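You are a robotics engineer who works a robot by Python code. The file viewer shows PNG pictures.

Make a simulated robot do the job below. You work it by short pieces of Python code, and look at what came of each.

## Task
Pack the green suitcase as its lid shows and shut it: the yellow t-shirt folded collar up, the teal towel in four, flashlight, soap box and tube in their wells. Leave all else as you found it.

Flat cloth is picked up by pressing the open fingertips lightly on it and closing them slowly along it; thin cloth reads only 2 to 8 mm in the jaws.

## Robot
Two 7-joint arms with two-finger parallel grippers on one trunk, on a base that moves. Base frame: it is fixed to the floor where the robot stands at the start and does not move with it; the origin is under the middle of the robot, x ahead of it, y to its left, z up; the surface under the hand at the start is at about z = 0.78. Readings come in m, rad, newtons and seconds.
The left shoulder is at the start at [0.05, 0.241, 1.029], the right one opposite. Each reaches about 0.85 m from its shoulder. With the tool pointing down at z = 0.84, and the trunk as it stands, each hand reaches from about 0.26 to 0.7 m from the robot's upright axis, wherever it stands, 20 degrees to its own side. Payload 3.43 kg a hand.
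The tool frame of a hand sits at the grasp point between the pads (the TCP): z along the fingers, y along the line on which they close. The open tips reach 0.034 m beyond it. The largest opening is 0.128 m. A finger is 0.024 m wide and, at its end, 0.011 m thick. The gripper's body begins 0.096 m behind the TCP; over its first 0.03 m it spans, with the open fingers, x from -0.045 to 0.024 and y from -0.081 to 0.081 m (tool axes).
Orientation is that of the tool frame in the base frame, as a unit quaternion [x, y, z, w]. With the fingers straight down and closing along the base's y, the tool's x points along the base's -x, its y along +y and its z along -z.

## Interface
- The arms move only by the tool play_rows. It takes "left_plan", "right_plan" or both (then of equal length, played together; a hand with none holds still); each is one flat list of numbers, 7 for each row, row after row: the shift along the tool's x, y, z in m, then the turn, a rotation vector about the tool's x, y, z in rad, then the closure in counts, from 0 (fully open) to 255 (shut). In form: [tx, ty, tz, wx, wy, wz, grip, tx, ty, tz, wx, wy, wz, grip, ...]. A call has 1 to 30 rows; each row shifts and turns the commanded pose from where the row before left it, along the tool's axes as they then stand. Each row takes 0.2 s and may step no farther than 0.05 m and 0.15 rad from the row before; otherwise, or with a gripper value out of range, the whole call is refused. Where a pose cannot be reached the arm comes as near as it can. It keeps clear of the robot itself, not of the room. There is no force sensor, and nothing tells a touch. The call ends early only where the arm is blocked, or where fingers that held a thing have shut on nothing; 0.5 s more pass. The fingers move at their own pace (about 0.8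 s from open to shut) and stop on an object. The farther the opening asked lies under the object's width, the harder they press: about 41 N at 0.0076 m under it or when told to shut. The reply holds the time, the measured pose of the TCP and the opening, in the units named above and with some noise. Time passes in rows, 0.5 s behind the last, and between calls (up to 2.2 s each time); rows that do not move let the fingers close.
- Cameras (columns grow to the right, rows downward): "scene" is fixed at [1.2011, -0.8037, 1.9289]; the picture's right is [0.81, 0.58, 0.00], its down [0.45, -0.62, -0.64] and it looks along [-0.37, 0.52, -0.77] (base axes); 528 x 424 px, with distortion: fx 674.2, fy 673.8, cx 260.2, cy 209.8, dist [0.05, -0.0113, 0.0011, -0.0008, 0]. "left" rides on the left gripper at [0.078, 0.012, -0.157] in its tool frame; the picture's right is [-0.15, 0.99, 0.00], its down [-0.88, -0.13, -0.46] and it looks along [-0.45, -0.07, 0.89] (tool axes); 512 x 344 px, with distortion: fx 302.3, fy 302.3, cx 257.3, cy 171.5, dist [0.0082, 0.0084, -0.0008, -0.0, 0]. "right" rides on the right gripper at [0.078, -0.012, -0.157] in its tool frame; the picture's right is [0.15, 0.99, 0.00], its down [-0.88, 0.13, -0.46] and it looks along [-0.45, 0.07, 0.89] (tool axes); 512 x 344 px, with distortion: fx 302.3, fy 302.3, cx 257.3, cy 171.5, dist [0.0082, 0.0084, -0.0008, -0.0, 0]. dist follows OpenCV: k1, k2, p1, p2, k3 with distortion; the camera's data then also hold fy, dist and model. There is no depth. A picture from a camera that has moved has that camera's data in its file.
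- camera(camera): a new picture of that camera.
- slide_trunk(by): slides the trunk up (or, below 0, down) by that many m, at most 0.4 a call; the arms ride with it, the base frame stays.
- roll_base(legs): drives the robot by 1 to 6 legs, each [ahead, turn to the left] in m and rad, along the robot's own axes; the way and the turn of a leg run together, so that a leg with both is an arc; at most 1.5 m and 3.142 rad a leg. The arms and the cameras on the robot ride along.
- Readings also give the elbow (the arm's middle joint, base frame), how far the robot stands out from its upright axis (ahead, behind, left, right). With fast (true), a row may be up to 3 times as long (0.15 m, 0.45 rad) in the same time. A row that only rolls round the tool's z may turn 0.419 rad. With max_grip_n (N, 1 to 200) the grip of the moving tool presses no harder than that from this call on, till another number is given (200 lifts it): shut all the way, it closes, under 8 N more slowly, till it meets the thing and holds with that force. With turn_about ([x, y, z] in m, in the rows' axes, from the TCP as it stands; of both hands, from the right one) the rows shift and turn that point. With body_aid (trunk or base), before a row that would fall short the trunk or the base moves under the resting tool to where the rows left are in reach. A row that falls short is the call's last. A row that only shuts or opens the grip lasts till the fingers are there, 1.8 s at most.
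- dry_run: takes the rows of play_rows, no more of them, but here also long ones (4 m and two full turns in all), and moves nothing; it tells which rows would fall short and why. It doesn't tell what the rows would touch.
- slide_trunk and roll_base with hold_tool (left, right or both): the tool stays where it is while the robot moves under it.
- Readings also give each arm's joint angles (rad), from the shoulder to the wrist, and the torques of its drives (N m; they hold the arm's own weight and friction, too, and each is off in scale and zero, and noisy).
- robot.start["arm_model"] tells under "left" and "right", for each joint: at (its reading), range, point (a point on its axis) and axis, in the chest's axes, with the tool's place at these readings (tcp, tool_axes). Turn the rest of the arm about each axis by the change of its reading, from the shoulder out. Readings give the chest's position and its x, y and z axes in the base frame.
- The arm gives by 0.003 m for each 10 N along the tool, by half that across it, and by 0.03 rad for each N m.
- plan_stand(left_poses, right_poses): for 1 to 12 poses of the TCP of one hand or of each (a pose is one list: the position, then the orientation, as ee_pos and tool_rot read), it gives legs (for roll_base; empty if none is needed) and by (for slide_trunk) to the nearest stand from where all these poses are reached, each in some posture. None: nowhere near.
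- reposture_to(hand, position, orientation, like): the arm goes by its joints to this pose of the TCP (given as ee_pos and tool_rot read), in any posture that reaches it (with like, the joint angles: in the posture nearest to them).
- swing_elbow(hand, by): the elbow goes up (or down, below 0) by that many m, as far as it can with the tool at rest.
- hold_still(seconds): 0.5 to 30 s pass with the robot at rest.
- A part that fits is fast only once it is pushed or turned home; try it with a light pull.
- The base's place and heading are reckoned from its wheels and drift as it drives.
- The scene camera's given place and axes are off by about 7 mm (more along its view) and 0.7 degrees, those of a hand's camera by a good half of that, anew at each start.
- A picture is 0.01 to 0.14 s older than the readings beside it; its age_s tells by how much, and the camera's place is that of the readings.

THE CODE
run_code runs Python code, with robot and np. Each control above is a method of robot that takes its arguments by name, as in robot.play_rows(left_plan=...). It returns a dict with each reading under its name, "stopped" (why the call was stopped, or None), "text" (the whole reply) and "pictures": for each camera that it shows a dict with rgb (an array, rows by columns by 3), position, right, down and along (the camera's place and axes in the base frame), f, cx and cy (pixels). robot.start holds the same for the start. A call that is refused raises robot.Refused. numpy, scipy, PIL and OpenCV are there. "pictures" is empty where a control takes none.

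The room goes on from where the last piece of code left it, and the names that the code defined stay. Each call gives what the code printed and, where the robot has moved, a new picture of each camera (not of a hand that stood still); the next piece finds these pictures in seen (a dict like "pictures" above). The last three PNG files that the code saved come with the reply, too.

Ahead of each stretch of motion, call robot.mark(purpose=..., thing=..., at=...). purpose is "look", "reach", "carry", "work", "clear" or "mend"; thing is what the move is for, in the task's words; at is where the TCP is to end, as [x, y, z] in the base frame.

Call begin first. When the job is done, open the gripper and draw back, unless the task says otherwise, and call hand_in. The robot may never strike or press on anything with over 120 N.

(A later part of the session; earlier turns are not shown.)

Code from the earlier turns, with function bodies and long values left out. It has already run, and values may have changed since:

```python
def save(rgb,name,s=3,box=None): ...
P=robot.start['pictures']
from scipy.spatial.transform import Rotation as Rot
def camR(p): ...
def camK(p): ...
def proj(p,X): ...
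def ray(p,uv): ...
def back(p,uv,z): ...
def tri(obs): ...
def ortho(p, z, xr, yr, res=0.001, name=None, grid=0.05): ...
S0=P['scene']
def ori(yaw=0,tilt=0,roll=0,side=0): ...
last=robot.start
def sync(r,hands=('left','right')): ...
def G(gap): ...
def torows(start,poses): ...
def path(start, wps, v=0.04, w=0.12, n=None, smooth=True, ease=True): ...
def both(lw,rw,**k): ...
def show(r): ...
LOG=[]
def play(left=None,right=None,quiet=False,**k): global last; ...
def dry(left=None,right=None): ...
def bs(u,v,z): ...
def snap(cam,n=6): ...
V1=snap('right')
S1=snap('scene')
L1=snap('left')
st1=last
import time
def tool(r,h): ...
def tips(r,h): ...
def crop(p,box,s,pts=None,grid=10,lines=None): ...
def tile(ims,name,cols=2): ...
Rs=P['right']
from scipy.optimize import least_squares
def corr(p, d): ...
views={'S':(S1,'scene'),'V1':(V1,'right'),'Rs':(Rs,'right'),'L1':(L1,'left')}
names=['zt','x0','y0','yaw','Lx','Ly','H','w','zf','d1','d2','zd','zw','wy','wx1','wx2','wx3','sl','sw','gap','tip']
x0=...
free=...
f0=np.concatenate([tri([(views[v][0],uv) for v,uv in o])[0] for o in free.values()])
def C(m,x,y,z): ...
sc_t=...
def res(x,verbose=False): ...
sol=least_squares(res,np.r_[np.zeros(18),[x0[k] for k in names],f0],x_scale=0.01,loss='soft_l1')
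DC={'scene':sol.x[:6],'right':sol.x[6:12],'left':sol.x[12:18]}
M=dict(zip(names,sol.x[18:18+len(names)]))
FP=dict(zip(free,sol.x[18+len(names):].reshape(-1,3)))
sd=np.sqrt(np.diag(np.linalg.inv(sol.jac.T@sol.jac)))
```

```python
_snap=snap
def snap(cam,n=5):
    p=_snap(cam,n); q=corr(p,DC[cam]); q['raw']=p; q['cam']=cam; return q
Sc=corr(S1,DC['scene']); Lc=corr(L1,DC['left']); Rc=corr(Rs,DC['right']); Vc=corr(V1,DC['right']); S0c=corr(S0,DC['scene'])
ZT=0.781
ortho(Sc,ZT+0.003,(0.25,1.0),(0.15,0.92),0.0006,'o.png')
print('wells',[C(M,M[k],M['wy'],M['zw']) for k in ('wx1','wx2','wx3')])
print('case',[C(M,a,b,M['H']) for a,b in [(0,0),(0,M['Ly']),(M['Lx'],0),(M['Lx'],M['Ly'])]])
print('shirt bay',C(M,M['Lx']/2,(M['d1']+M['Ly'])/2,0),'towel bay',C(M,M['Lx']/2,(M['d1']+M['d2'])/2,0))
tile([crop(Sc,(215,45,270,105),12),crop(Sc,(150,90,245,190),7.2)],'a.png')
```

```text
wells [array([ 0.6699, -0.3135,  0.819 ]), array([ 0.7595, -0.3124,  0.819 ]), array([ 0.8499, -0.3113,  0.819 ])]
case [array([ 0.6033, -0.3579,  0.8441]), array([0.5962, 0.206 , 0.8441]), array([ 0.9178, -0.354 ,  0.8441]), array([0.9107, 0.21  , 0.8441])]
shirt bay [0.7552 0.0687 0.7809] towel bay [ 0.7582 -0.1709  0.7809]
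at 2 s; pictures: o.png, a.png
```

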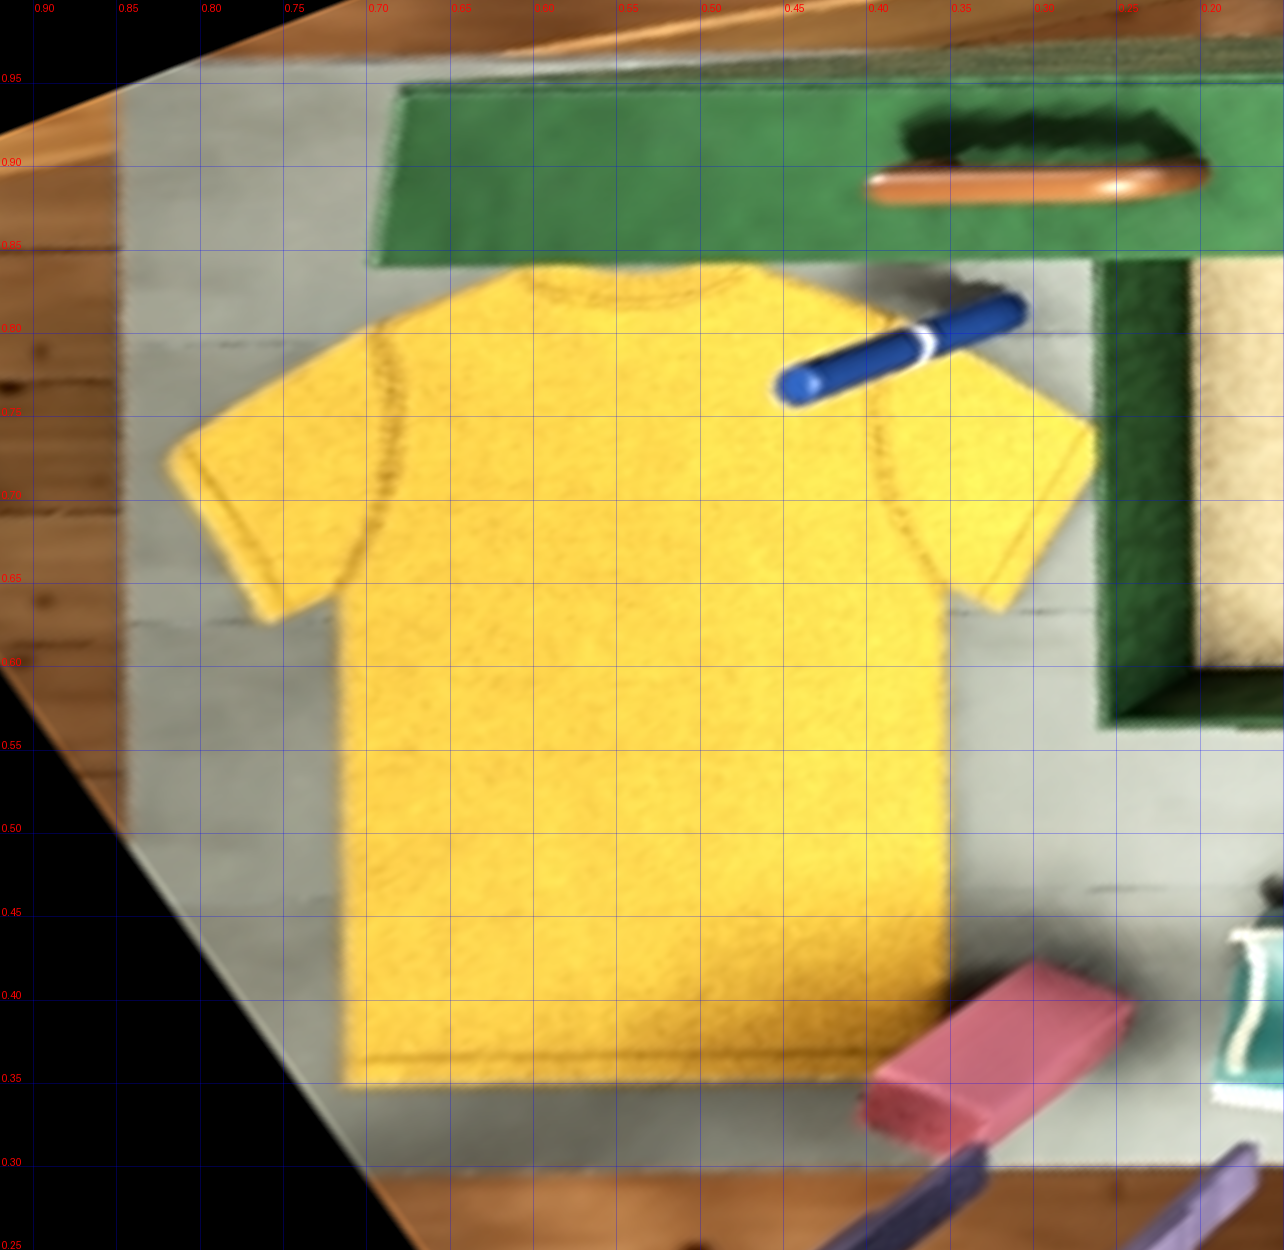

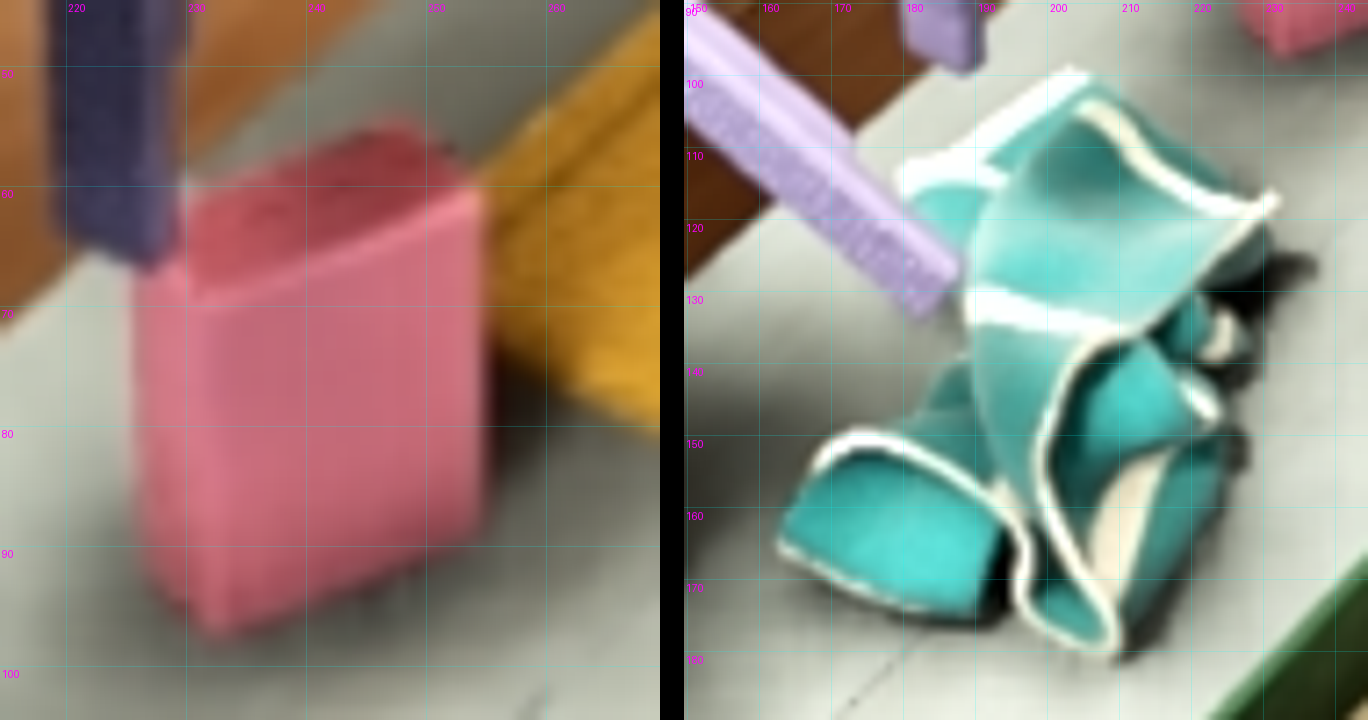

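```python
AM=robot.start['arm_model']
def rod(a,t):
    K=np.array([[0,-a[2],a[1]],[a[2],0,-a[0]],[-a[1],a[0],0]]); return np.eye(3)+np.sin(t)*K+(1-np.cos(t))*K@K
ARM={}
for h in ('left','right'):
    m=AM[h]; ax=np.array(m['axis']); ax/=np.linalg.norm(ax,axis=1)[:,None]
    ARM[h]=dict(at=np.array(m['at']),rng=np.array(m['range']),pt=np.array(m['point']),ax=ax,tcp=np.array(m['tcp']),R=Rot.from_matrix(np.array(m['tool_axes']).T).as_matrix())
def fk(h,q):
    m=ARM[h]; R=np.eye(3); t=np.zeros(3); pts=[]; axs=[]
    for i in range(7):
        pts.append(R@m['pt'][i]+t); axs.append(R@m['ax'][i])
        Ri=rod(m['ax'][i],q[i]-m['at'][i]); t=t+R@(m['pt'][i]-Ri@m['pt'][i]); R=R@Ri
    return R@m['tcp']+t,R@m['R'],np.array(pts),np.array(axs)
def ik(h,p,Rm,q0,it=60):
    q=np.array(q0,float); lo,hi=ARM[h]['rng'].T; lo=lo+0.05; hi=hi-0.05
    for k in range(it):
        x,R,pts,axs=fk(h,q); e=np.r_[p-x,0.3*Rot.from_matrix(Rm@R.T).as_rotvec()]
        if np.linalg.norm(e)<2e-4: break
        J=np.r_[np.cross(axs,x-pts).T,0.3*axs.T]
        dq=J.T@np.linalg.solve(J@J.T+1e-4*np.eye(6),e)
        act=((q<=lo)&(dq<0))|((q>=hi)&(dq>0))
        if act.any():
            J[:,act]=0; dq=J.T@np.linalg.solve(J@J.T+1e-4*np.eye(6),e)
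        dq*=min(1,0.3/np.abs(dq).max()); q=np.clip(q+dq,lo,hi)
    return q,np.linalg.norm(e)
def tochest(b,p,R):
    # b=(x,y,heading deg,chest z)
    B=Rot.from_euler('z',b[2],degrees=True); return B.inv().apply(np.array(p)-[b[0],b[1],b[3]]),B.inv()*R
def spheres(h,q):
    x,R,pts,axs=fk(h,q); S=[]
    for a,b,r in [(pts[1],pts[3],0.06),(pts[3],pts[5],0.05),(pts[5],x-R[:,2]*0.13,0.045)]:
        for t in np.linspace(0,1,7): S.append(np.r_[a+(b-a)*t,r])
    for v,r in [([0,0.055,-0.12],0.035),([0,-0.055,-0.12],0.035),([-0.025,0,-0.115],0.03),([0.08,0,-0.165],0.028),([0,0,-0.06],0.03),([0,0,0.01],0.025)]: S.append(np.r_[x+R@np.array(v),r])
    return np.array(S)
def clear(ql,qr):
    A=spheres('left',ql);B=spheres('right',qr)
    d=np.linalg.norm(A[:,None,:3]-B[None,:,:3],axis=2)-A[:,None,3]-B[None,:,3]
    S=np.r_[A[7:],B[7:]]; o=np.maximum(np.abs(S[:,:3]-[0,0,-0.1])-[0.115,0.17,0.3],0); c=np.linalg.norm(o,axis=1)-S[:,3]
    return d.min(),c.min()
Q0={h:np.array(robot.start[h+'_joint angles']) for h in ('left','right')}
x,R,_,_=fk('right',st1['right_joint angles']); print(x+st1['chest position'],st1['right_ee_pos'])
def evalstand(b,L,Rr,verbose=False,q0=None):
    q=dict(q0 or Q0); worst=0; dm=1; cm=1; ext=1
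    for (pl,Rl),(pr,Rr_) in zip(L,Rr):
        es=[]
        for h,p,R in (('left',pl,Rl),('right',pr,Rr_)):
            pc,Rc_=tochest(b,p,R); q[h],e=ik(h,pc,Rc_.as_matrix(),q[h]); worst=max(worst,e); ext=min(ext,q[h][3]); es.append(e)
        d,c=clear(q['left'],q['right']); dm=min(dm,d); cm=min(cm,c)
        if verbose: print(np.round(q['left'],2),np.round(q['right'],2),np.round(es,3),round(d,3),round(c,3))
    return worst,dm,cm,ext
YC=0.535
def sidefold(s):  # s=+1 left flap; returns far, near
    far=[];near=[]
    for a in np.radians([0,45,90,135,170]):
        far.append(([0.70,YC+s*(0.10+0.15*np.cos(a)),0.815+0.14*np.sin(a)],ori()))
        near.append(([0.375,YC+s*(0.10+0.065*np.cos(a)),0.815+0.06*np.sin(a)],ori()))
    return far,near
import itertools
t0=time.time()
for s in (-1,1):
  far,near=sidefold(s)
  for farhand in ('left','right'):
    out=[]
    for bx,by,hd in itertools.product((0.0,0.06,0.12),np.arange(0.1,1.0,0.1),(15,30,45,60)):
        hd=-hd if farhand=='left' else hd
        b=(bx,by,hd,1.10)
        sh=np.array([bx,by,1.10])+Rot.from_euler('z',hd,degrees=True).apply([0.05,0.241 if farhand=='left' else -0.241,0])
        if max(np.linalg.norm(np.array(p)+[0,0,0.236]-sh) for p,_ in far)>0.60: continue
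        e=evalstand(b,*((far,near) if farhand=='left' else (near,far)))
        if e[0]<0.002: out.append((round(min(e[1],e[2]),3),np.round(b,2).tolist(),np.round(e,3).tolist()))
    out.sort(reverse=True); print('flap',s,'far hand',farhand); [print('  ',o) for o in out[:8]]
print(time.time()-t0)
```

```text
[ 0.5201 -0.17    1.0296] [0.5204, -0.1701, 1.0298]
flap -1 far hand left
   (np.float64(0.052), [0.12, 0.6, -45.0, 1.1], [0.0, 0.134, 0.052, 0.694])
   (np.float64(0.009), [0.12, 0.5, -30.0, 1.1], [0.0, 0.1, 0.009, 0.79])
   (np.float64(0.0), [0.12, 0.4, -15.0, 1.1], [0.0, 0.076, 0.0, 0.788])
flap -1 far hand right
   (np.float64(0.077), [0.12, 0.2, 60.0, 1.1], [0.0, 0.143, 0.077, 0.812])
   (np.float64(0.03), [0.12, 0.3, 45.0, 1.1], [0.0, 0.107, 0.03, 0.944])
   (np.float64(-0.006), [0.12, 0.4, 30.0, 1.1], [0.0, 0.076, -0.006, 0.995])
flap 1 far hand left
   (np.float64(0.051), [0.12, 0.8, -45.0, 1.1], [0.0, 0.135, 0.051, 0.73])
   (np.float64(0.009), [0.12, 0.7, -30.0, 1.1], [0.0, 0.101, 0.009, 0.821])
   (np.float64(0.0), [0.12, 0.6, -15.0, 1.1], [0.0, 0.077, 0.0, 0.816])
flap 1 far hand right
   (np.float64(0.078), [0.12, 0.4, 60.0, 1.1], [0.0, 0.142, 0.078, 0.779])
   (np.float64(0.031), [0.12, 0.5, 45.0, 1.1], [0.0, 0.105, 0.031, 0.917])
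   (np.float64(-0.006), [0.12, 0.6, 30.0, 1.1], [0.0, 0.074, -0.006, 0.971])
15.037214279174805
at 2 s; pictures: none, as the robot has not moved
```

```python
def onplane(p,uv,ax,val):
    d=ray(p,uv); o=np.array(p['position']); return o+d*((val-o[ax])/d[:,ax])[:,None]
im=Sc.copy(); im['rgb']=255*(np.asarray(Sc['rgb'])/255)**0.7
im0=S0c.copy(); im0['rgb']=255*(np.asarray(S0c['rgb'],float)/255)**0.7
tile([crop(im,(0,0,150,230),5.5),crop(im0,(0,0,150,230),5.5)],'a.png')
for xv in (0.06,0.09,0.12):
    print(xv,'teal',onplane(Sc,[(108,40),(118,80)],0,xv),'chest',onplane(Sc,[(118,22)],0,xv))
print('wheel',back(Rc,[(417,5),(480,3),(450,14)],0.08))
print('legs',back(Rc,[(200,30),(240,36)],0.72),back(Rc,[(200,30),(240,36)],0.0))
```

```text
0.06 teal [[0.06   0.1601 0.8612]
 [0.06   0.1667 0.7254]] chest [[0.06   0.2045 0.8906]]
0.09 teal [[0.09   0.1349 0.8894]
 [0.09   0.1413 0.7571]] chest [[0.09   0.1781 0.918 ]]
0.12 teal [[0.12   0.1096 0.9175]
 [0.12   0.1159 0.7888]] chest [[0.12   0.1517 0.9454]]
wheel [[0.1685 0.1967 0.08  ]
 [0.1376 0.3835 0.08  ]
 [0.1776 0.3071 0.08  ]]
legs [[ 0.2955 -0.3552  0.72  ]
 [ 0.2948 -0.3035  0.72  ]] [[ 0.3402 -0.4742  0.    ]
 [ 0.3383 -0.336   0.    ]]
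at 2 s; pictures: a.png
```

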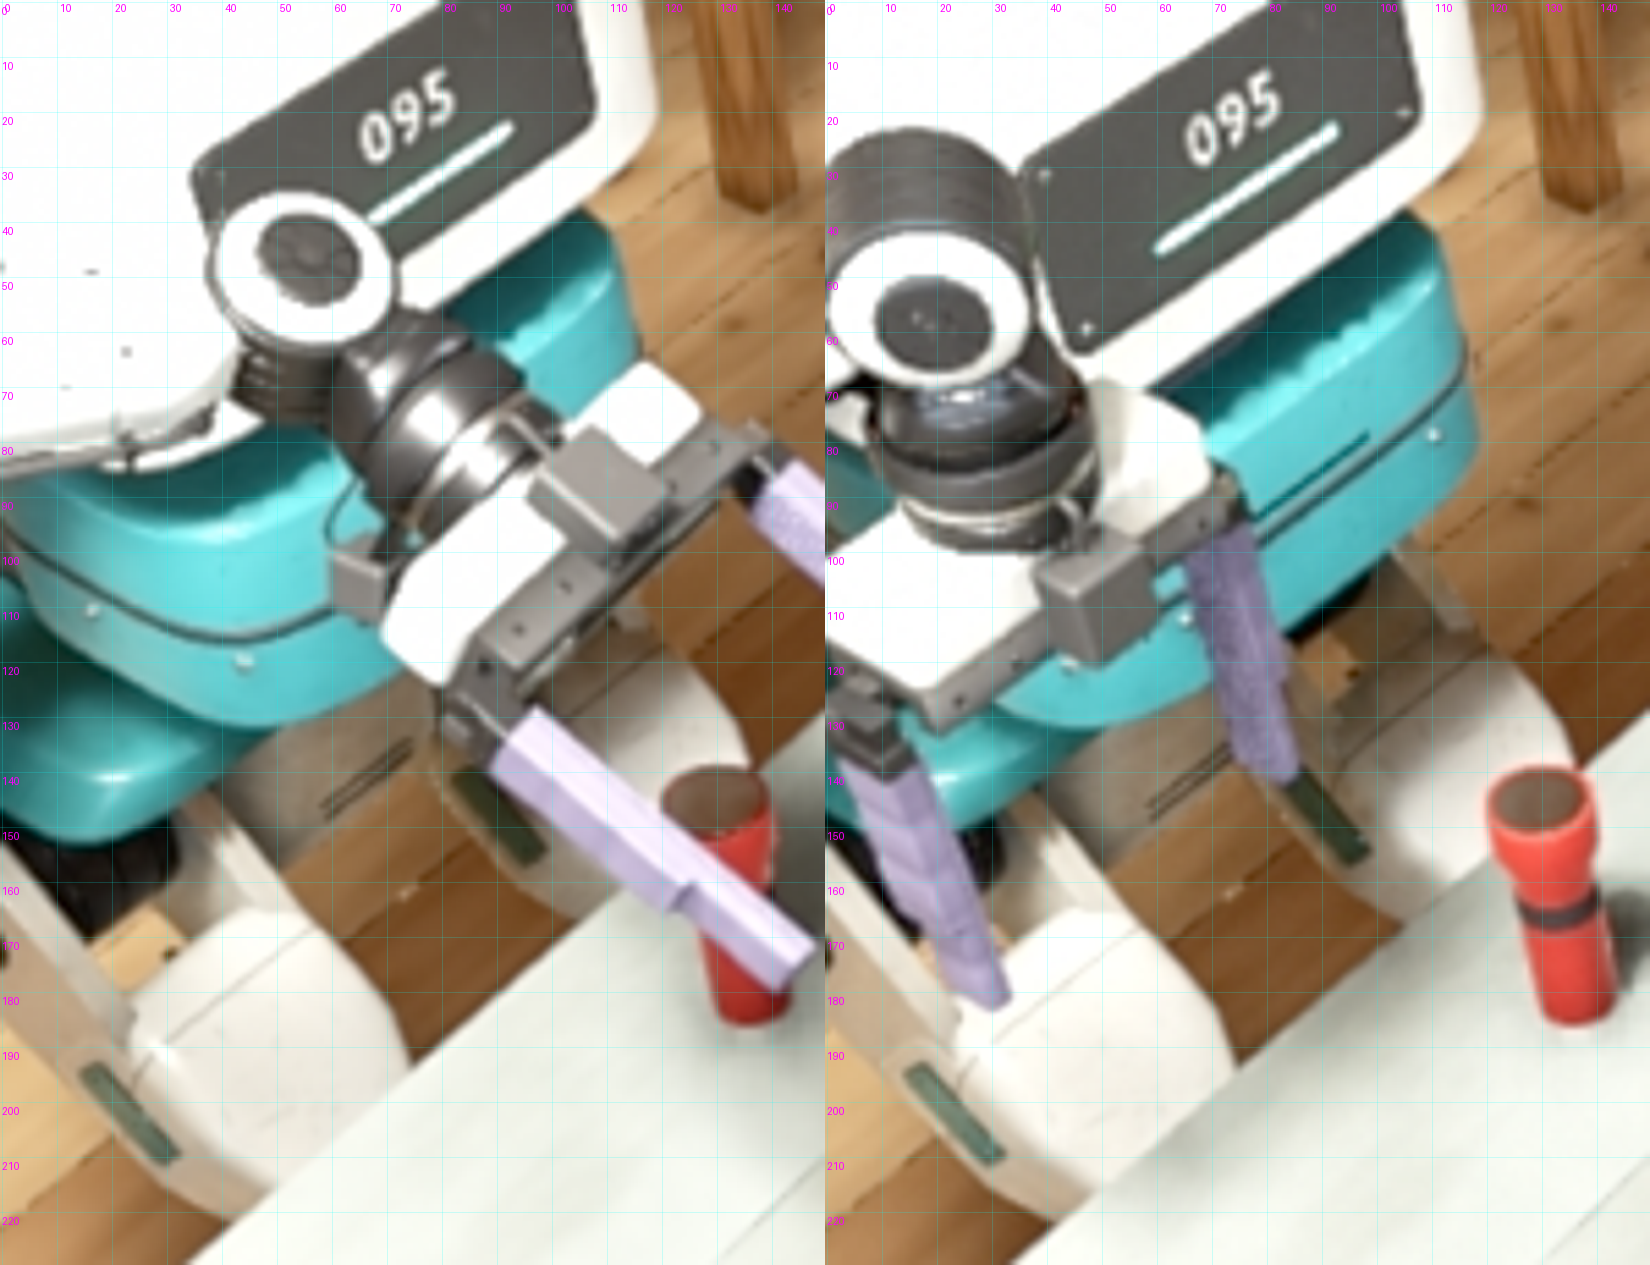

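```python
def sym(uvR,uvL):
    f=lambda x: np.r_[proj(Sc,[x[0],-x[1],x[2]])[0]-uvR,proj(Sc,[x[0],x[1],x[2]])[0]-uvL]
    s=least_squares(f,[0.1,0.1,0.8]); return s.x,np.round(s.fun,1)
print('screws',sym((44,119.5),(108.5,78.7)))
print('screen low',sym((46,59),(103.5,20)))
print('knee seam',sym((47,177),(112,129)))
for z in (0.55,0.6,0.65,0.7,0.75,0.8): print(z,back(Sc,[(15,152),(0,146),(32,146),(15,110),(47,131),(48,215),(72,192)],z)[:,:2].round(3).tolist())
```

```text
screws (array([0.0899, 0.1065, 0.7929]), array([ 1.7,  2.3, -1.9, -2.5]))
screen low (array([0.1417, 0.0898, 0.9951]), array([ 0.1,  0.1, -0.1, -0.1]))
knee seam (array([0.0408, 0.1222, 0.5701]), array([ 1.1,  1.3, -1.2, -1.4]))
0.55 [[-0.125, -0.095], [-0.177, -0.104], [-0.105, -0.051], [-0.258, 0.025], [-0.116, 0.017], [0.119, -0.203], [0.112, -0.11]]
0.6 [[-0.077, -0.121], [-0.128, -0.129], [-0.058, -0.078], [-0.206, -0.005], [-0.068, -0.013], [0.158, -0.225], [0.152, -0.135]]
0.65 [[-0.029, -0.147], [-0.078, -0.154], [-0.01, -0.105], [-0.153, -0.035], [-0.02, -0.042], [0.197, -0.247], [0.191, -0.16]]
0.7 [[0.019, -0.172], [-0.028, -0.18], [0.037, -0.133], [-0.1, -0.065], [0.027, -0.072], [0.237, -0.269], [0.23, -0.185]]
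0.75 [[0.067, -0.198], [0.022, -0.205], [0.084, -0.16], [-0.047, -0.095], [0.075, -0.102], [0.276, -0.29], [0.27, -0.21]]
0.8 [[0.115, -0.223], [0.072, -0.23], [0.132, -0.187], [0.006, -0.125], [0.123, -0.131], [0.315, -0.312], [0.309, -0.235]]
at 2 s; pictures: none, as the robot has not moved
```

```python
b=dict(Rc); b['rgb']=255*(np.asarray(Rc['rgb'],float)/255)**0.6
b2=dict(Sc); b2['rgb']=255*(np.asarray(Sc['rgb'],float)/255)**0.8
tile([crop(b,(390,0,512,50),8),crop(b,(150,10,272,60),8),crop(b2,(420,80,528,250),3),crop(b2,(190,360,330,424),6)],'a.png',2)
print(back(Sc,[(436,234),(449,239),(455,232)],0))
print(back(Sc,[(289.5,406),(300,394),(378,0),(527,53)],ZT))
print(onplane(Sc,[(263,398),(284,416),(296,410)],1,-0.34))
```

```text
[[0.8879 0.7858 0.    ]
 [0.9357 0.7922 0.    ]
 [0.9397 0.8341 0.    ]]
[[ 0.9733 -0.3624  0.781 ]
 [ 0.9764 -0.3327  0.781 ]
 [ 0.4888  0.8443  0.781 ]
 [ 0.943   0.8584  0.781 ]]
[[ 0.9014 -0.34    0.6795]
 [ 0.9517 -0.34    0.6624]
 [ 0.9759 -0.34    0.724 ]]
at 2 s; pictures: a.png
```

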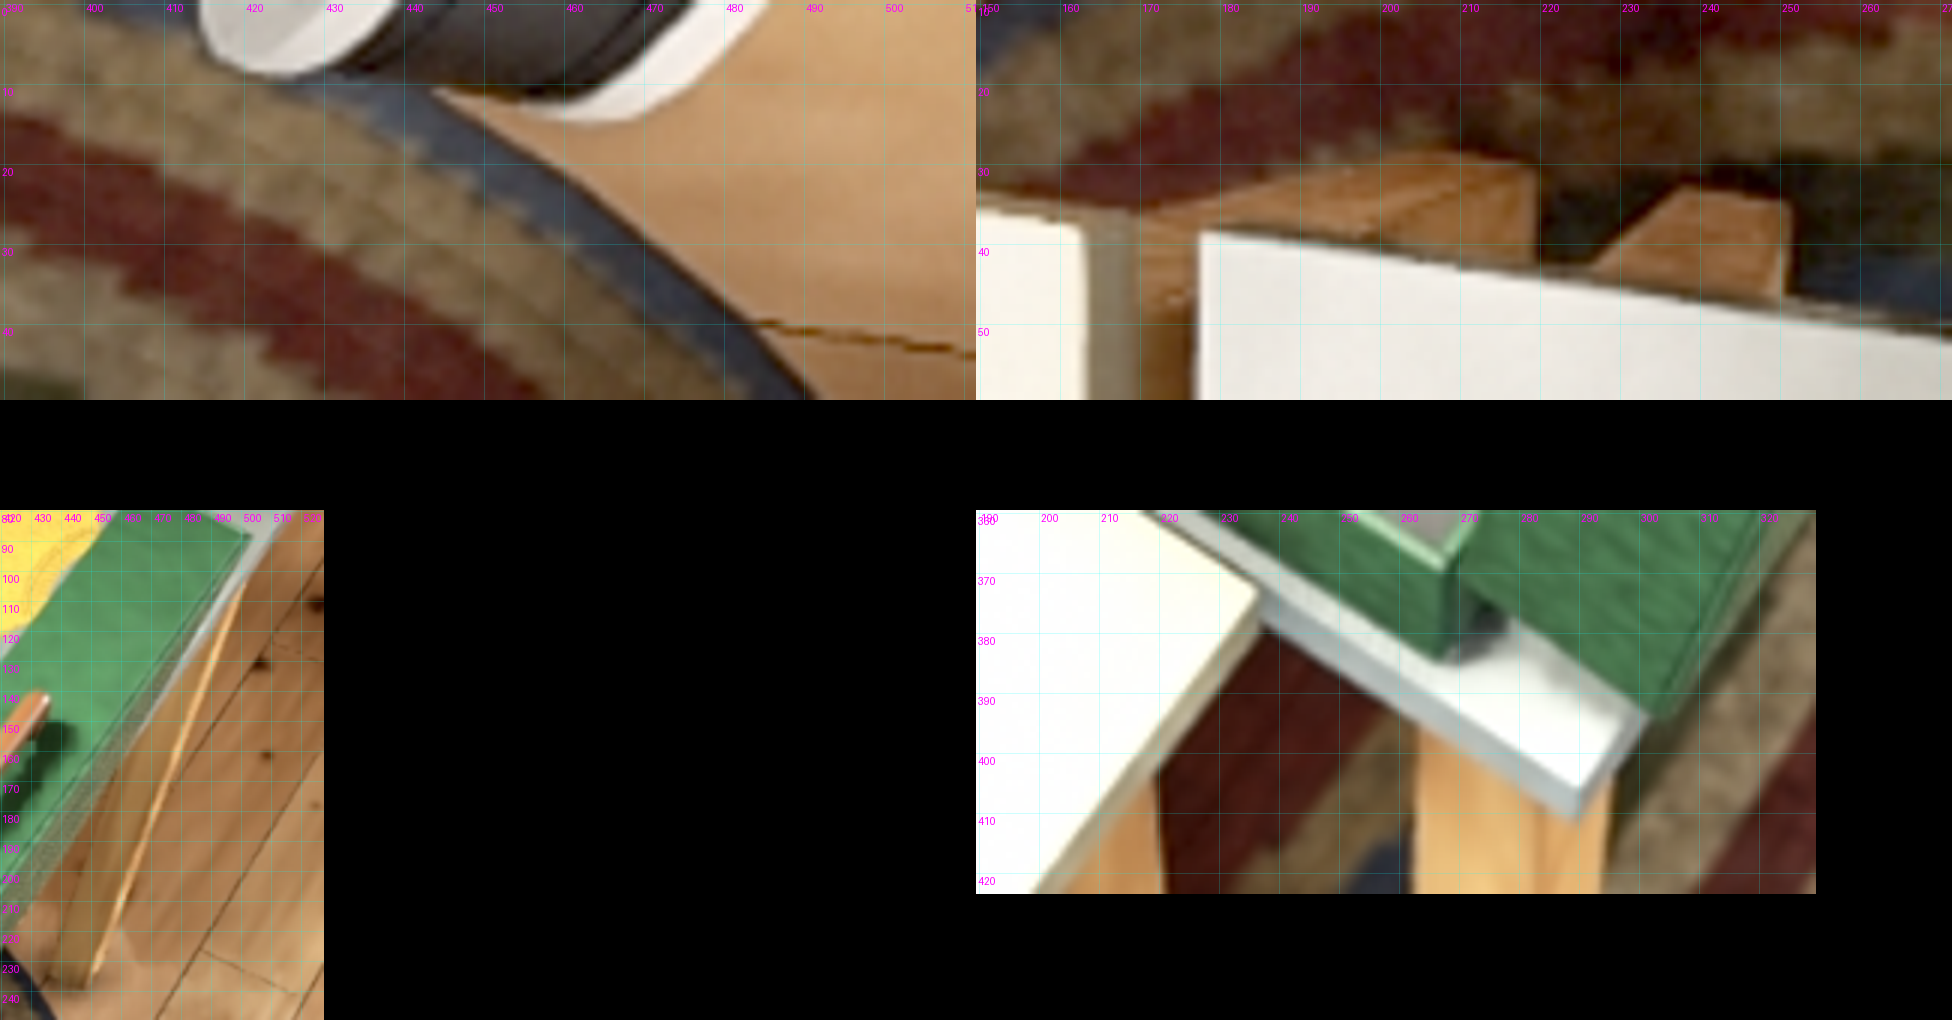

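```python
def clear(ql,qr):
    A=spheres('left',ql);B=spheres('right',qr)
    d=np.linalg.norm(A[:,None,:3]-B[None,:,:3],axis=2)-A[:,None,3]-B[None,:,3]
    S=np.r_[A[7:],B[7:]]; o=np.maximum(np.abs(S[:,:3]-[0,0,-0.05])-[0.14,0.15,0.2],0); c=np.linalg.norm(o,axis=1)-S[:,3]
    return d.min(),c.min()
def tip2tcp(t,R): return np.array(t)-R.apply([0,0,0.034])
def sidefold(s,lean=55):  # s=+1 left flap; returns far, near
    far=[];near=[]
    far.append(([0.725,YC+s*0.235,0.815],ori())); near.append(([0.385,YC+s*0.15,0.815],ori()))
    for a in np.radians([45,90,135,170]):
        far.append((tip2tcp([0.725,YC+s*(0.10+0.11*np.cos(a)),ZT+0.11*np.sin(a)],ori()),ori()))
        R=ori(side=s*lean*max(0,(a-0.6))/2.37)
        near.append((tip2tcp([0.385,YC+s*(0.10+0.03*np.cos(a)),ZT+0.012+0.03*np.sin(a)],R),R))
    return far,near
print(ori(side=55).apply([0,0,1]))
def legclear(b):
    B=Rot.from_euler('z',b[2],degrees=True); pts=B.inv().apply(np.array([[x,y,0] for x in (0.33,0.38) for y in (0.78,0.83,-0.3,-0.35)])-[b[0],b[1],0])
    return np.linalg.norm(np.maximum(np.abs(pts[:,:2])-[0.2,0.3],0),axis=1).min()
t0=time.time()
for s,farhand in ((-1,'right'),(1,'left'),(1,'right')):
    far,near=sidefold(s); out=[]
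    for bx,by,hd,bz in itertools.product((0.0,0.05),np.arange(0.2,1.0,0.05),(20,35,50,65),(1.03,1.12,1.2)):
        hd=-hd if farhand=='left' else hd
        b=(bx,by,hd,bz)
        if legclear(b)<0.005: continue
        ok=True
        for h,Lp in ((farhand,far),('left' if farhand=='right' else 'right',near)):
            sh=np.array([bx,by,bz])+Rot.from_euler('z',hd,degrees=True).apply([0.05,0.241 if h=='left' else -0.241,0])
            if max(np.linalg.norm(np.array(p)-R.apply([0,0,0.236])-sh) for p,R in Lp)>0.60: ok=False
        if not ok: continue
        e=evalstand(b,*((far,near) if farhand=='left' else (near,far)))
        if e[0]<0.002: out.append((float(round(min(e[1],e[2]),3)),np.round(b,2).tolist(),np.round(e,3).tolist(),float(round(legclear(b),3))))
    out.sort(reverse=True); print('flap',s,'far hand',farhand); [print('  ',o) for o in out[:10]]
print(time.time()-t0)
```

```text
[ 0.      0.8192 -0.5736]
flap -1 far hand right
flap 1 far hand left
flap 1 far hand right
4.518441915512085
at 2 s; pictures: none, as the robot has not moved
```

```python
far,near=sidefold(-1)
for b in [(0.05,0.3,50,1.05),(0.05,0.25,60,1.05)]:
    print(b,evalstand(b,near,far,True))
    for h,Lp in (('right',far),('left',near)):
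        sh=np.array([b[0],b[1],b[3]])+Rot.from_euler('z',b[2],degrees=True).apply([0.05,0.241 if h=='left' else -0.241,0])
        print([round(np.linalg.norm(np.array(p)-R.apply([0,0,0.236])-sh),3) for p,R in Lp])
x,R,pts,axs=fk('left',[2.096,0.494,-1.662,0.1,-1.094,1.693,-1.974]); print(np.linalg.norm(pts[5]-pts[1]))
for q4 in (0.04,0.2,0.3,0.4,0.5,0.6,0.8): 
    x,R,pts,axs=fk('left',[2.096,0.494,-1.662,q4,-1.094,1.693,-1.974]); print(q4,np.linalg.norm(pts[5]-pts[1]))
print(legclear((0.05,0.3,50,1.05)))
```

```text
[ 1.53 -0.35 -1.54  1.41 -1.62  1.59 -2.16] [ 2.31  1.26 -2.52  1.5  -1.34  1.36 -2.15] [0.034 0.   ] 0.144 0.073
[ 1.56 -0.31 -1.45  1.4  -1.55  1.63 -2.3 ] [ 2.33  1.06 -2.43  1.38 -1.2   1.47 -2.12] [0. 0.] 0.136 0.094
[ 1.43 -0.11 -1.34  1.41 -1.43  1.55 -2.5 ] [ 2.21  0.81 -2.36  1.15 -1.07  1.5  -2.12] [0. 0.] 0.184 0.151
[ 1.26  0.01 -1.25  1.31 -1.29  1.52 -2.75] [ 2.    0.58 -2.3   0.87 -0.99  1.46 -2.15] [0. 0.] 0.211 0.171
[ 1.1   0.02 -1.13  1.15 -1.22  1.57 -2.95] [ 1.85  0.49 -2.29  0.74 -0.97  1.39 -2.17] [0. 0.] 0.206 0.157
(0.05, 0.3, 50, 1.05) (np.float64(0.03390172787769633), np.float64(0.13647994392576432), np.float64(0.07345324733012401), np.float64(0.7416091255039513))
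[np.float64(0.473), np.float64(0.496), np.float64(0.534), np.float64(0.57), np.float64(0.583)]
[np.float64(0.499), np.float64(0.492), np.float64(0.49), np.float64(0.508), np.float64(0.533)]
[ 1.54 -0.35 -1.54  1.36 -1.62  1.57 -2.33] [ 2.47  1.52 -2.51  1.57 -1.53  1.53 -2.06] [0.059 0.   ] 0.154 0.095
[ 1.55 -0.35 -1.43  1.28 -1.58  1.64 -2.5 ] [ 2.47  1.25 -2.48  1.44 -1.32  1.57 -2.03] [0.027 0.   ] 0.154 0.122
[ 1.44 -0.27 -1.33  1.15 -1.43  1.63 -2.76] [ 2.31  0.97 -2.43  1.21 -1.13  1.53 -2.04] [0. 0.] 0.192 0.152
[ 1.11 -0.3  -0.86  0.97 -1.71  1.88 -2.95] [ 2.07  0.74 -2.37  0.94 -1.02  1.46 -2.08] [0.016 0.   ] 0.217 0.127
[ 0.94 -0.26 -0.67  0.89 -1.71  1.93 -2.95] [ 1.9   0.65 -2.34  0.81 -0.98  1.37 -2.1 ] [0.069 0.   ] 0.233 0.109
(0.05, 0.25, 60, 1.05) (np.float64(0.06904248242850981), np.float64(0.1535129755470805), np.float64(0.09508585058046518), np.float64(0.8087490165290325))
[np.float64(0.459), np.float64(0.485), np.float64(0.525), np.float64(0.563), np.float64(0.577)]
[np.float64(0.52), np.float64(0.52), np.float64(0.534), np.float64(0.564), np.float64(0.594)]
0.6112156074723533
0.04 0.6106566985199999
0.2 0.6109250809025893
0.3 0.6091079635198388
0.4 0.6057688008013487
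0.5 0.600915945700024
0.6 0.5945615379585968
0.8 0.5774153679114682
0.31055199243475345
at 2 s; pictures: none, as the robot has not moved
```

```python
def sidefold(s,lean=55,xn=0.385,xf=0.725,tl=0,nyaw=0):
    far=[];near=[]
    far.append(([xf,YC+s*0.235,0.815],ori())); near.append(([xn,YC+s*0.15,0.815],ori(nyaw)))
    for a in np.radians([45,90,135,170]):
        R=ori(0,tl*a/2.97)
        far.append((tip2tcp([xf,YC+s*(0.10+0.11*np.cos(a)),ZT+0.11*np.sin(a)],R),R))
        R=ori(nyaw,side=s*lean*max(0,(a-0.6))/2.37)
        near.append((tip2tcp([xn,YC+s*(0.10+0.03*np.cos(a)),ZT+0.012+0.03*np.sin(a)],R),R))
    return far,near
t0=time.time()
for s,farhand in ((-1,'right'),(1,'left'),(1,'right'),(-1,'left')):
    far,near=sidefold(s,50,0.39,0.72,12); out=[]
    for bx,by,hd,bz in itertools.product((0.0,0.04,0.08),np.arange(0.2,1.0,0.04),(5,15,25,35,45),(1.05,1.15)):
        if bx>0.06 and hd>30: continue
        hd=-hd if farhand=='left' else hd
        b=(bx,by,hd,bz)
        ok=True
        for h,Lp in ((farhand,far),('left' if farhand=='right' else 'right',near)):
            sh=np.array([bx,by,bz])+Rot.from_euler('z',hd,degrees=True).apply([0.05,0.241 if h=='left' else -0.241,0])
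            if max(np.linalg.norm(np.array(p)-R.apply([0,0,0.236])-sh) for p,R in Lp)>0.60: ok=False
        if not ok: continue
        e=evalstand(b,*((far,near) if farhand=='left' else (near,far)))
        if e[0]<0.003: out.append((float(round(min(e[1],e[2]),3)),np.round(b,2).tolist(),np.round(e,3).tolist(),float(round(legclear(b),3))))
    out.sort(reverse=True); print('flap',s,'far hand',farhand); [print('  ',o) for o in out[:12]]
print(time.time()-t0)
```

```text
flap -1 far hand right
   (0.097, [0.04, 0.28, 45.0, 1.05], [0.0, 0.149, 0.097, 0.797], 0.315)
   (0.09, [0.04, 0.32, 35.0, 1.15], [0.0, 0.149, 0.09, 0.532], 0.301)
   (0.09, [0.04, 0.32, 35.0, 1.05], [0.0, 0.149, 0.09, 0.621], 0.301)
   (0.07, [0.04, 0.4, 25.0, 1.15], [0.0, 0.133, 0.07, 0.632], 0.223)
   (0.07, [0.04, 0.4, 25.0, 1.05], [0.0, 0.117, 0.07, 0.707], 0.223)
   (0.069, [0.04, 0.48, 15.0, 1.15], [0.0, 0.087, 0.069, 0.629], 0.158)
   (0.069, [0.04, 0.48, 15.0, 1.05], [0.0, 0.073, 0.069, 0.695], 0.158)
   (0.068, [0.04, 0.36, 35.0, 1.15], [0.0, 0.144, 0.068, 0.836], 0.278)
   (0.068, [0.04, 0.36, 35.0, 1.05], [0.0, 0.127, 0.068, 0.895], 0.278)
   (0.053, [0.08, 0.48, 5.0, 1.05], [0.0, 0.081, 0.053, 0.607], 0.075)
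   (0.051, [0.08, 0.36, 25.0, 1.15], [0.0, 0.149, 0.051, 0.712], 0.204)
   (0.051, [0.08, 0.36, 25.0, 1.05], [0.0, 0.145, 0.051, 0.779], 0.204)
flap 1 far hand left
   (0.104, [0.04, 0.8, -45.0, 1.05], [0.0, 0.149, 0.104, 0.724], 0.0)
   (0.096, [0.04, 0.76, -35.0, 1.05], [0.0, 0.149, 0.096, 0.522], 0.0)
   (0.075, [0.04, 0.68, -25.0, 1.15], [0.0, 0.139, 0.075, 0.549], 0.0)
   (0.075, [0.04, 0.68, -25.0, 1.05], [0.0, 0.128, 0.075, 0.635], 0.0)
   (0.073, [0.04, 0.72, -35.0, 1.15], [0.0, 0.149, 0.073, 0.775], 0.0)
   (0.073, [0.04, 0.72, -35.0, 1.05], [0.0, 0.137, 0.073, 0.838], 0.0)
   (0.071, [0.04, 0.6, -15.0, 1.15], [0.0, 0.091, 0.071, 0.56], 0.021)
   (0.071, [0.04, 0.6, -15.0, 1.05], [0.0, 0.083, 0.071, 0.641], 0.021)
   (0.055, [0.08, 0.72, -25.0, 1.15], [0.0, 0.149, 0.055, 0.632], 0.0)
   (0.055, [0.08, 0.72, -25.0, 1.05], [0.0, 0.149, 0.055, 0.707], 0.0)
   (0.054, [0.08, 0.6, -5.0, 1.05], [0.0, 0.091, 0.054, 0.529], 0.029)
   (0.05, [0.08, 0.56, -5.0, 1.15], [0.0, 0.079, 0.05, 0.711], 0.026)
flap 1 far hand right
flap -1 far hand left
6.479970216751099
at 2 s; pictures: none, as the robot has not moved
```

```python
def basepose(r=None):
    r=r or last; b=r['robot x, y, heading']; return (b[0],b[1],np.degrees(b[2]),r['chest position'][2])
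def asif(b,L):
    c=basepose(); Bc=Rot.from_euler('z',c[2],degrees=True); out=[]
    for a in L:
        p,R=tochest(b,a[0],a[1]); out.append((Bc.apply(p)+[c[0],c[1],c[3]],Bc*R,a[2] if len(a)>2 else 150))
    return out
for bx,by,hd,bz in [(0.04,0.535,10,1.1),(0.06,0.535,5,1.1),(0.06,0.535,10,1.1),(0.05,0.52,12,1.1),(0.04,0.48,15,1.1),(0.04,0.40,25,1.1)]:
    far,near=sidefold(-1,50,0.39,0.72,12); b=(bx,by,hd,bz)
    print(b,np.round(evalstand(b,near,far),3))
    up=lambda L:[(np.array(L[0][0])+[0,0,0.1],L[0][1])]+L
    dry(asif(b,up(near)),asif(b,up(far)))
```

```text
(0.04, 0.535, 10, 1.1) [0.046 0.069 0.079 0.648]
left hand would fall short: row 1, 2, 3 (row 1: the arm would meet the robot's body; short by 0.048 m and 0.017 rad; another posture of the arm reaches the last pose; with body_aid the robot looks for a place from which the rows are in reach)
(0.06, 0.535, 5, 1.1) [0.    0.044 0.07  0.645]
left hand would fall short: row 1, 2 (row 1: the arm would meet the robot's body; short by 0.015 m and 0.0 rad; another posture of the arm reaches the last pose; with body_aid the robot looks for a place from which the rows are in reach)
(0.06, 0.535, 10, 1.1) [0.043 0.082 0.059 0.861]
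left hand would fall short: row 1, 2, 3 (row 1: the arm would meet the robot's body; short by 0.045 m and 0.017 rad; another posture of the arm reaches the last pose; with body_aid the robot looks for a place from which the rows are in reach)
(0.05, 0.52, 12, 1.1) [0.038 0.084 0.067 0.842]
left hand would fall short: row 1, 2, 3 (row 1: the arm would meet the robot's body; short by 0.043 m and 0.017 rad; another posture of the arm reaches the last pose; with body_aid the robot looks for a place from which the rows are in reach)
(0.04, 0.48, 15, 1.1) [0.    0.079 0.069 0.693]
left hand would fall short: row 1, 2 (row 1: the arm would meet the robot's body; short by 0.018 m and 0.017 rad; another posture of the arm reaches the last pose; with body_aid the robot looks for a place from which the rows are in reach)
(0.04, 0.4, 25, 1.1) [0.    0.123 0.07  0.696]
every row is in reach
at 2 s; pictures: scene
```

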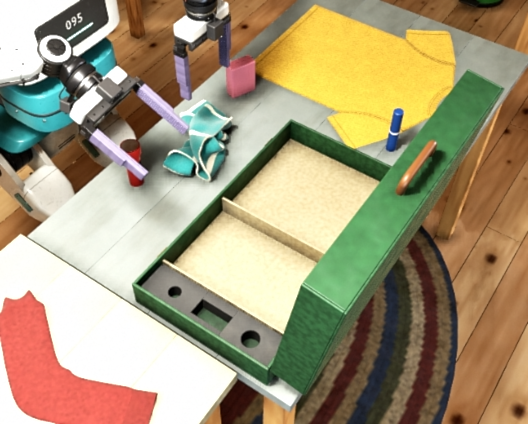

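```python
up=lambda L,h=0.06:[(np.array(L[0][0])+[0,0,h],L[0][1])]+L
for bx,by,hd,bz in [(0.08,0.535,0,1.05),(0.08,0.535,0,1.12),(0.1,0.535,0,1.05),(0.1,0.535,0,1.12),(0.1,0.535,0,1.18),(0.08,0.535,-3,1.1),(0.08,0.5,5,1.1),(0.06,0.47,12,1.1),(0.05,0.45,15,1.1)]:
  for s in (-1,1):
    far,near=sidefold(s,50,0.39,0.72,12); b=(bx,by if s<0 else 2*YC-by,hd if s<0 else -hd,bz)
    L,Rr=(near,far) if s<0 else (far,near)
    print(s,b,np.round(evalstand(b,L,Rr),3),end=' ')
    dry(asif(b,up(L)),asif(b,up(Rr)))
```

```text
-1 (0.08, 0.535, 0, 1.05) [0.    0.039 0.062 0.63 ] every row is in reach
1 (0.08, 0.535, 0, 1.05) [0.    0.043 0.062 0.629] every row is in reach
-1 (0.08, 0.535, 0, 1.12) [0.    0.047 0.062 0.608] every row is in reach
1 (0.08, 0.535, 0, 1.12) [0.    0.047 0.062 0.608] every row is in reach
-1 (0.1, 0.535, 0, 1.05) [0.    0.053 0.042 0.833] every row is in reach
1 (0.1, 0.535, 0, 1.05) [0.    0.058 0.042 0.833] every row is in reach
-1 (0.1, 0.535, 0, 1.12) [0.    0.065 0.042 0.832] every row is in reach
1 (0.1, 0.535, 0, 1.12) [0.    0.065 0.042 0.832] every row is in reach
-1 (0.1, 0.535, 0, 1.18) [0.    0.076 0.042 0.726] every row is in reach
1 (0.1, 0.535, 0, 1.18) [0.    0.073 0.042 0.726] every row is in reach
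-1 (0.08, 0.535, -3, 1.1) [0.    0.022 0.057 0.425] every row is in reach
1 (0.08, 0.535, 3, 1.1) [0.    0.022 0.057 0.425] every row is in reach
-1 (0.08, 0.5, 5, 1.1) [0.    0.077 0.051 0.717] every row is in reach
1 (0.08, 0.5700000000000001, -5, 1.1) [0.    0.079 0.051 0.717] every row is in reach
-1 (0.06, 0.47, 12, 1.1) [0.    0.092 0.059 0.688] every row is in reach
1 (0.06, 0.6000000000000001, -12, 1.1) [0.    0.095 0.059 0.688] every row is in reach
-1 (0.05, 0.45, 15, 1.1) [0.    0.1   0.066 0.61 ] every row is in reach
1 (0.05, 0.6200000000000001, -15, 1.1) [0.    0.104 0.066 0.61 ] every row is in reach
at 2 s; pictures: scene
```

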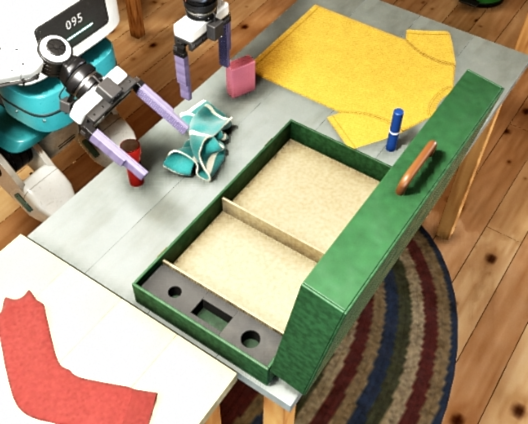

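```python
def after(r):
    global last
    last=r; LOG.append(r); sync(r); show(r)
robot.mark(purpose='reach',thing='yellow t-shirt',at=[0.61,0.365,1.10])
after(robot.slide_trunk(by=0.07))
rr=0.085
r=robot.roll_base(legs=[[0,np.pi/2],[0.533-rr,0],[rr*np.pi/2,-np.pi/2]])
after(r); print(r['text'])
```

```text
left pos [0.428  0.1047 1.0489] err [0. 0. 0.] rot err 0.000 gap 0.1282 q [2.096, 0.496, -1.658, 1.653, -1.096, 1.695, -1.974]
right pos [ 0.5203 -0.17    1.0996] err [0. 0. 0.] rot err 0.000 gap 0.1282 q [2.45, 0.852, -2.084, 2.26, -2.091, 1.084, -1.649]
t 3.9 stopped None base [0.0019, 0.0025, 0.0] chest [0.0002, 0.0, 1.0986]
left pos [0.4853 0.6466 1.0493] err [0. 0. 0.] rot err 0.000 gap 0.1282 q [2.094, 0.492, -1.656, 1.651, -1.096, 1.696, -1.97]
right pos [0.5806 0.3738 1.0996] err [0. 0. 0.] rot err 0.000 gap 0.1282 q [2.447, 0.852, -2.08, 2.258, -2.089, 1.087, -1.651]
t 14.4 stopped None base [0.0613, 0.5366, 0.011] chest [0.0588, 0.5388, 1.0986]
time: 14.4
left_ee_pos: [0.4853, 0.6466, 1.0493]
left_tool_rot: [-0.005, 1.0, -0.001, 0.0]
left_finger_gap: 0.1282
left_joint angles: [2.094, 0.492, -1.656, 1.651, -1.096, 1.696, -1.97]
left_joint torques: [12.62, 2.61, 5.14, -2.05, -0.17, -0.11, 0.05]
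left_elbow: [0.351, 0.911, 1.238]
right_ee_pos: [0.5806, 0.3738, 1.0996]
right_tool_rot: [-0.049, 0.865, 0.026, 0.499]
right_finger_gap: 0.1282
right_joint angles: [2.447, 0.852, -2.08, 2.258, -2.089, 1.087, -1.651]
right_joint torques: [8.74, -2.64, 5.67, -4.03, -0.79, -0.03, -0.02]
right_elbow: [0.26, 0.078, 1.26]
trunk travel left (down, up): [-0.27, 0.131]
robot x, y, heading: [0.0613, 0.5366, 0.011]
stands out: [0.56, 0.28, 0.43, 0.53]
chest position: [0.0588, 0.5388, 1.0986]
chest axes: [[1.0, 0.0097, 0.0], [-0.0097, 1.0, -0.0002], [0.0, 0.0002, 1.0]]
at 14 s; pictures: scene, right, left
```

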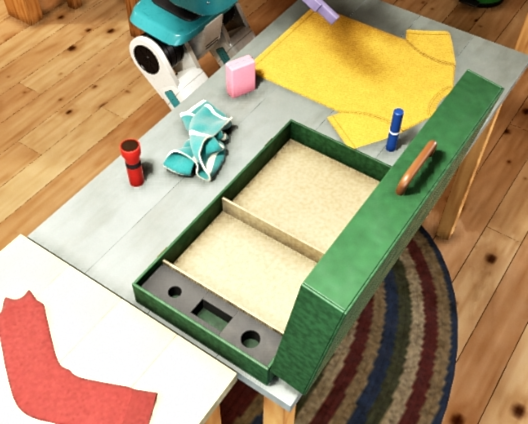

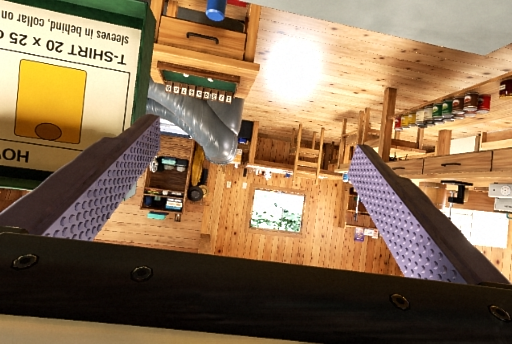

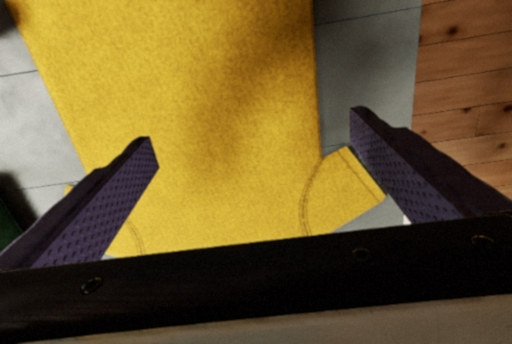

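```python
L2=snap('left'); R2=snap('right'); S2=snap('scene'); st2=last
ortho(L2,ZT+0.003,(0.25,1.0),(0.15,0.92),0.0006,'o.png')
tp=np.r_[tips(st2,'right'),tips(st2,'left')]
tile([crop(S2,(295,0,355,40),10,tp),crop(R2,(100,0,240,190),4.5,np.array([FP['lidL'],[0.813,0.315,0.896],C(M,M['Lx'],M['Ly'],M['H'])]))],'a.png')
```

```text
at 14 s; pictures: o.png, a.png
```

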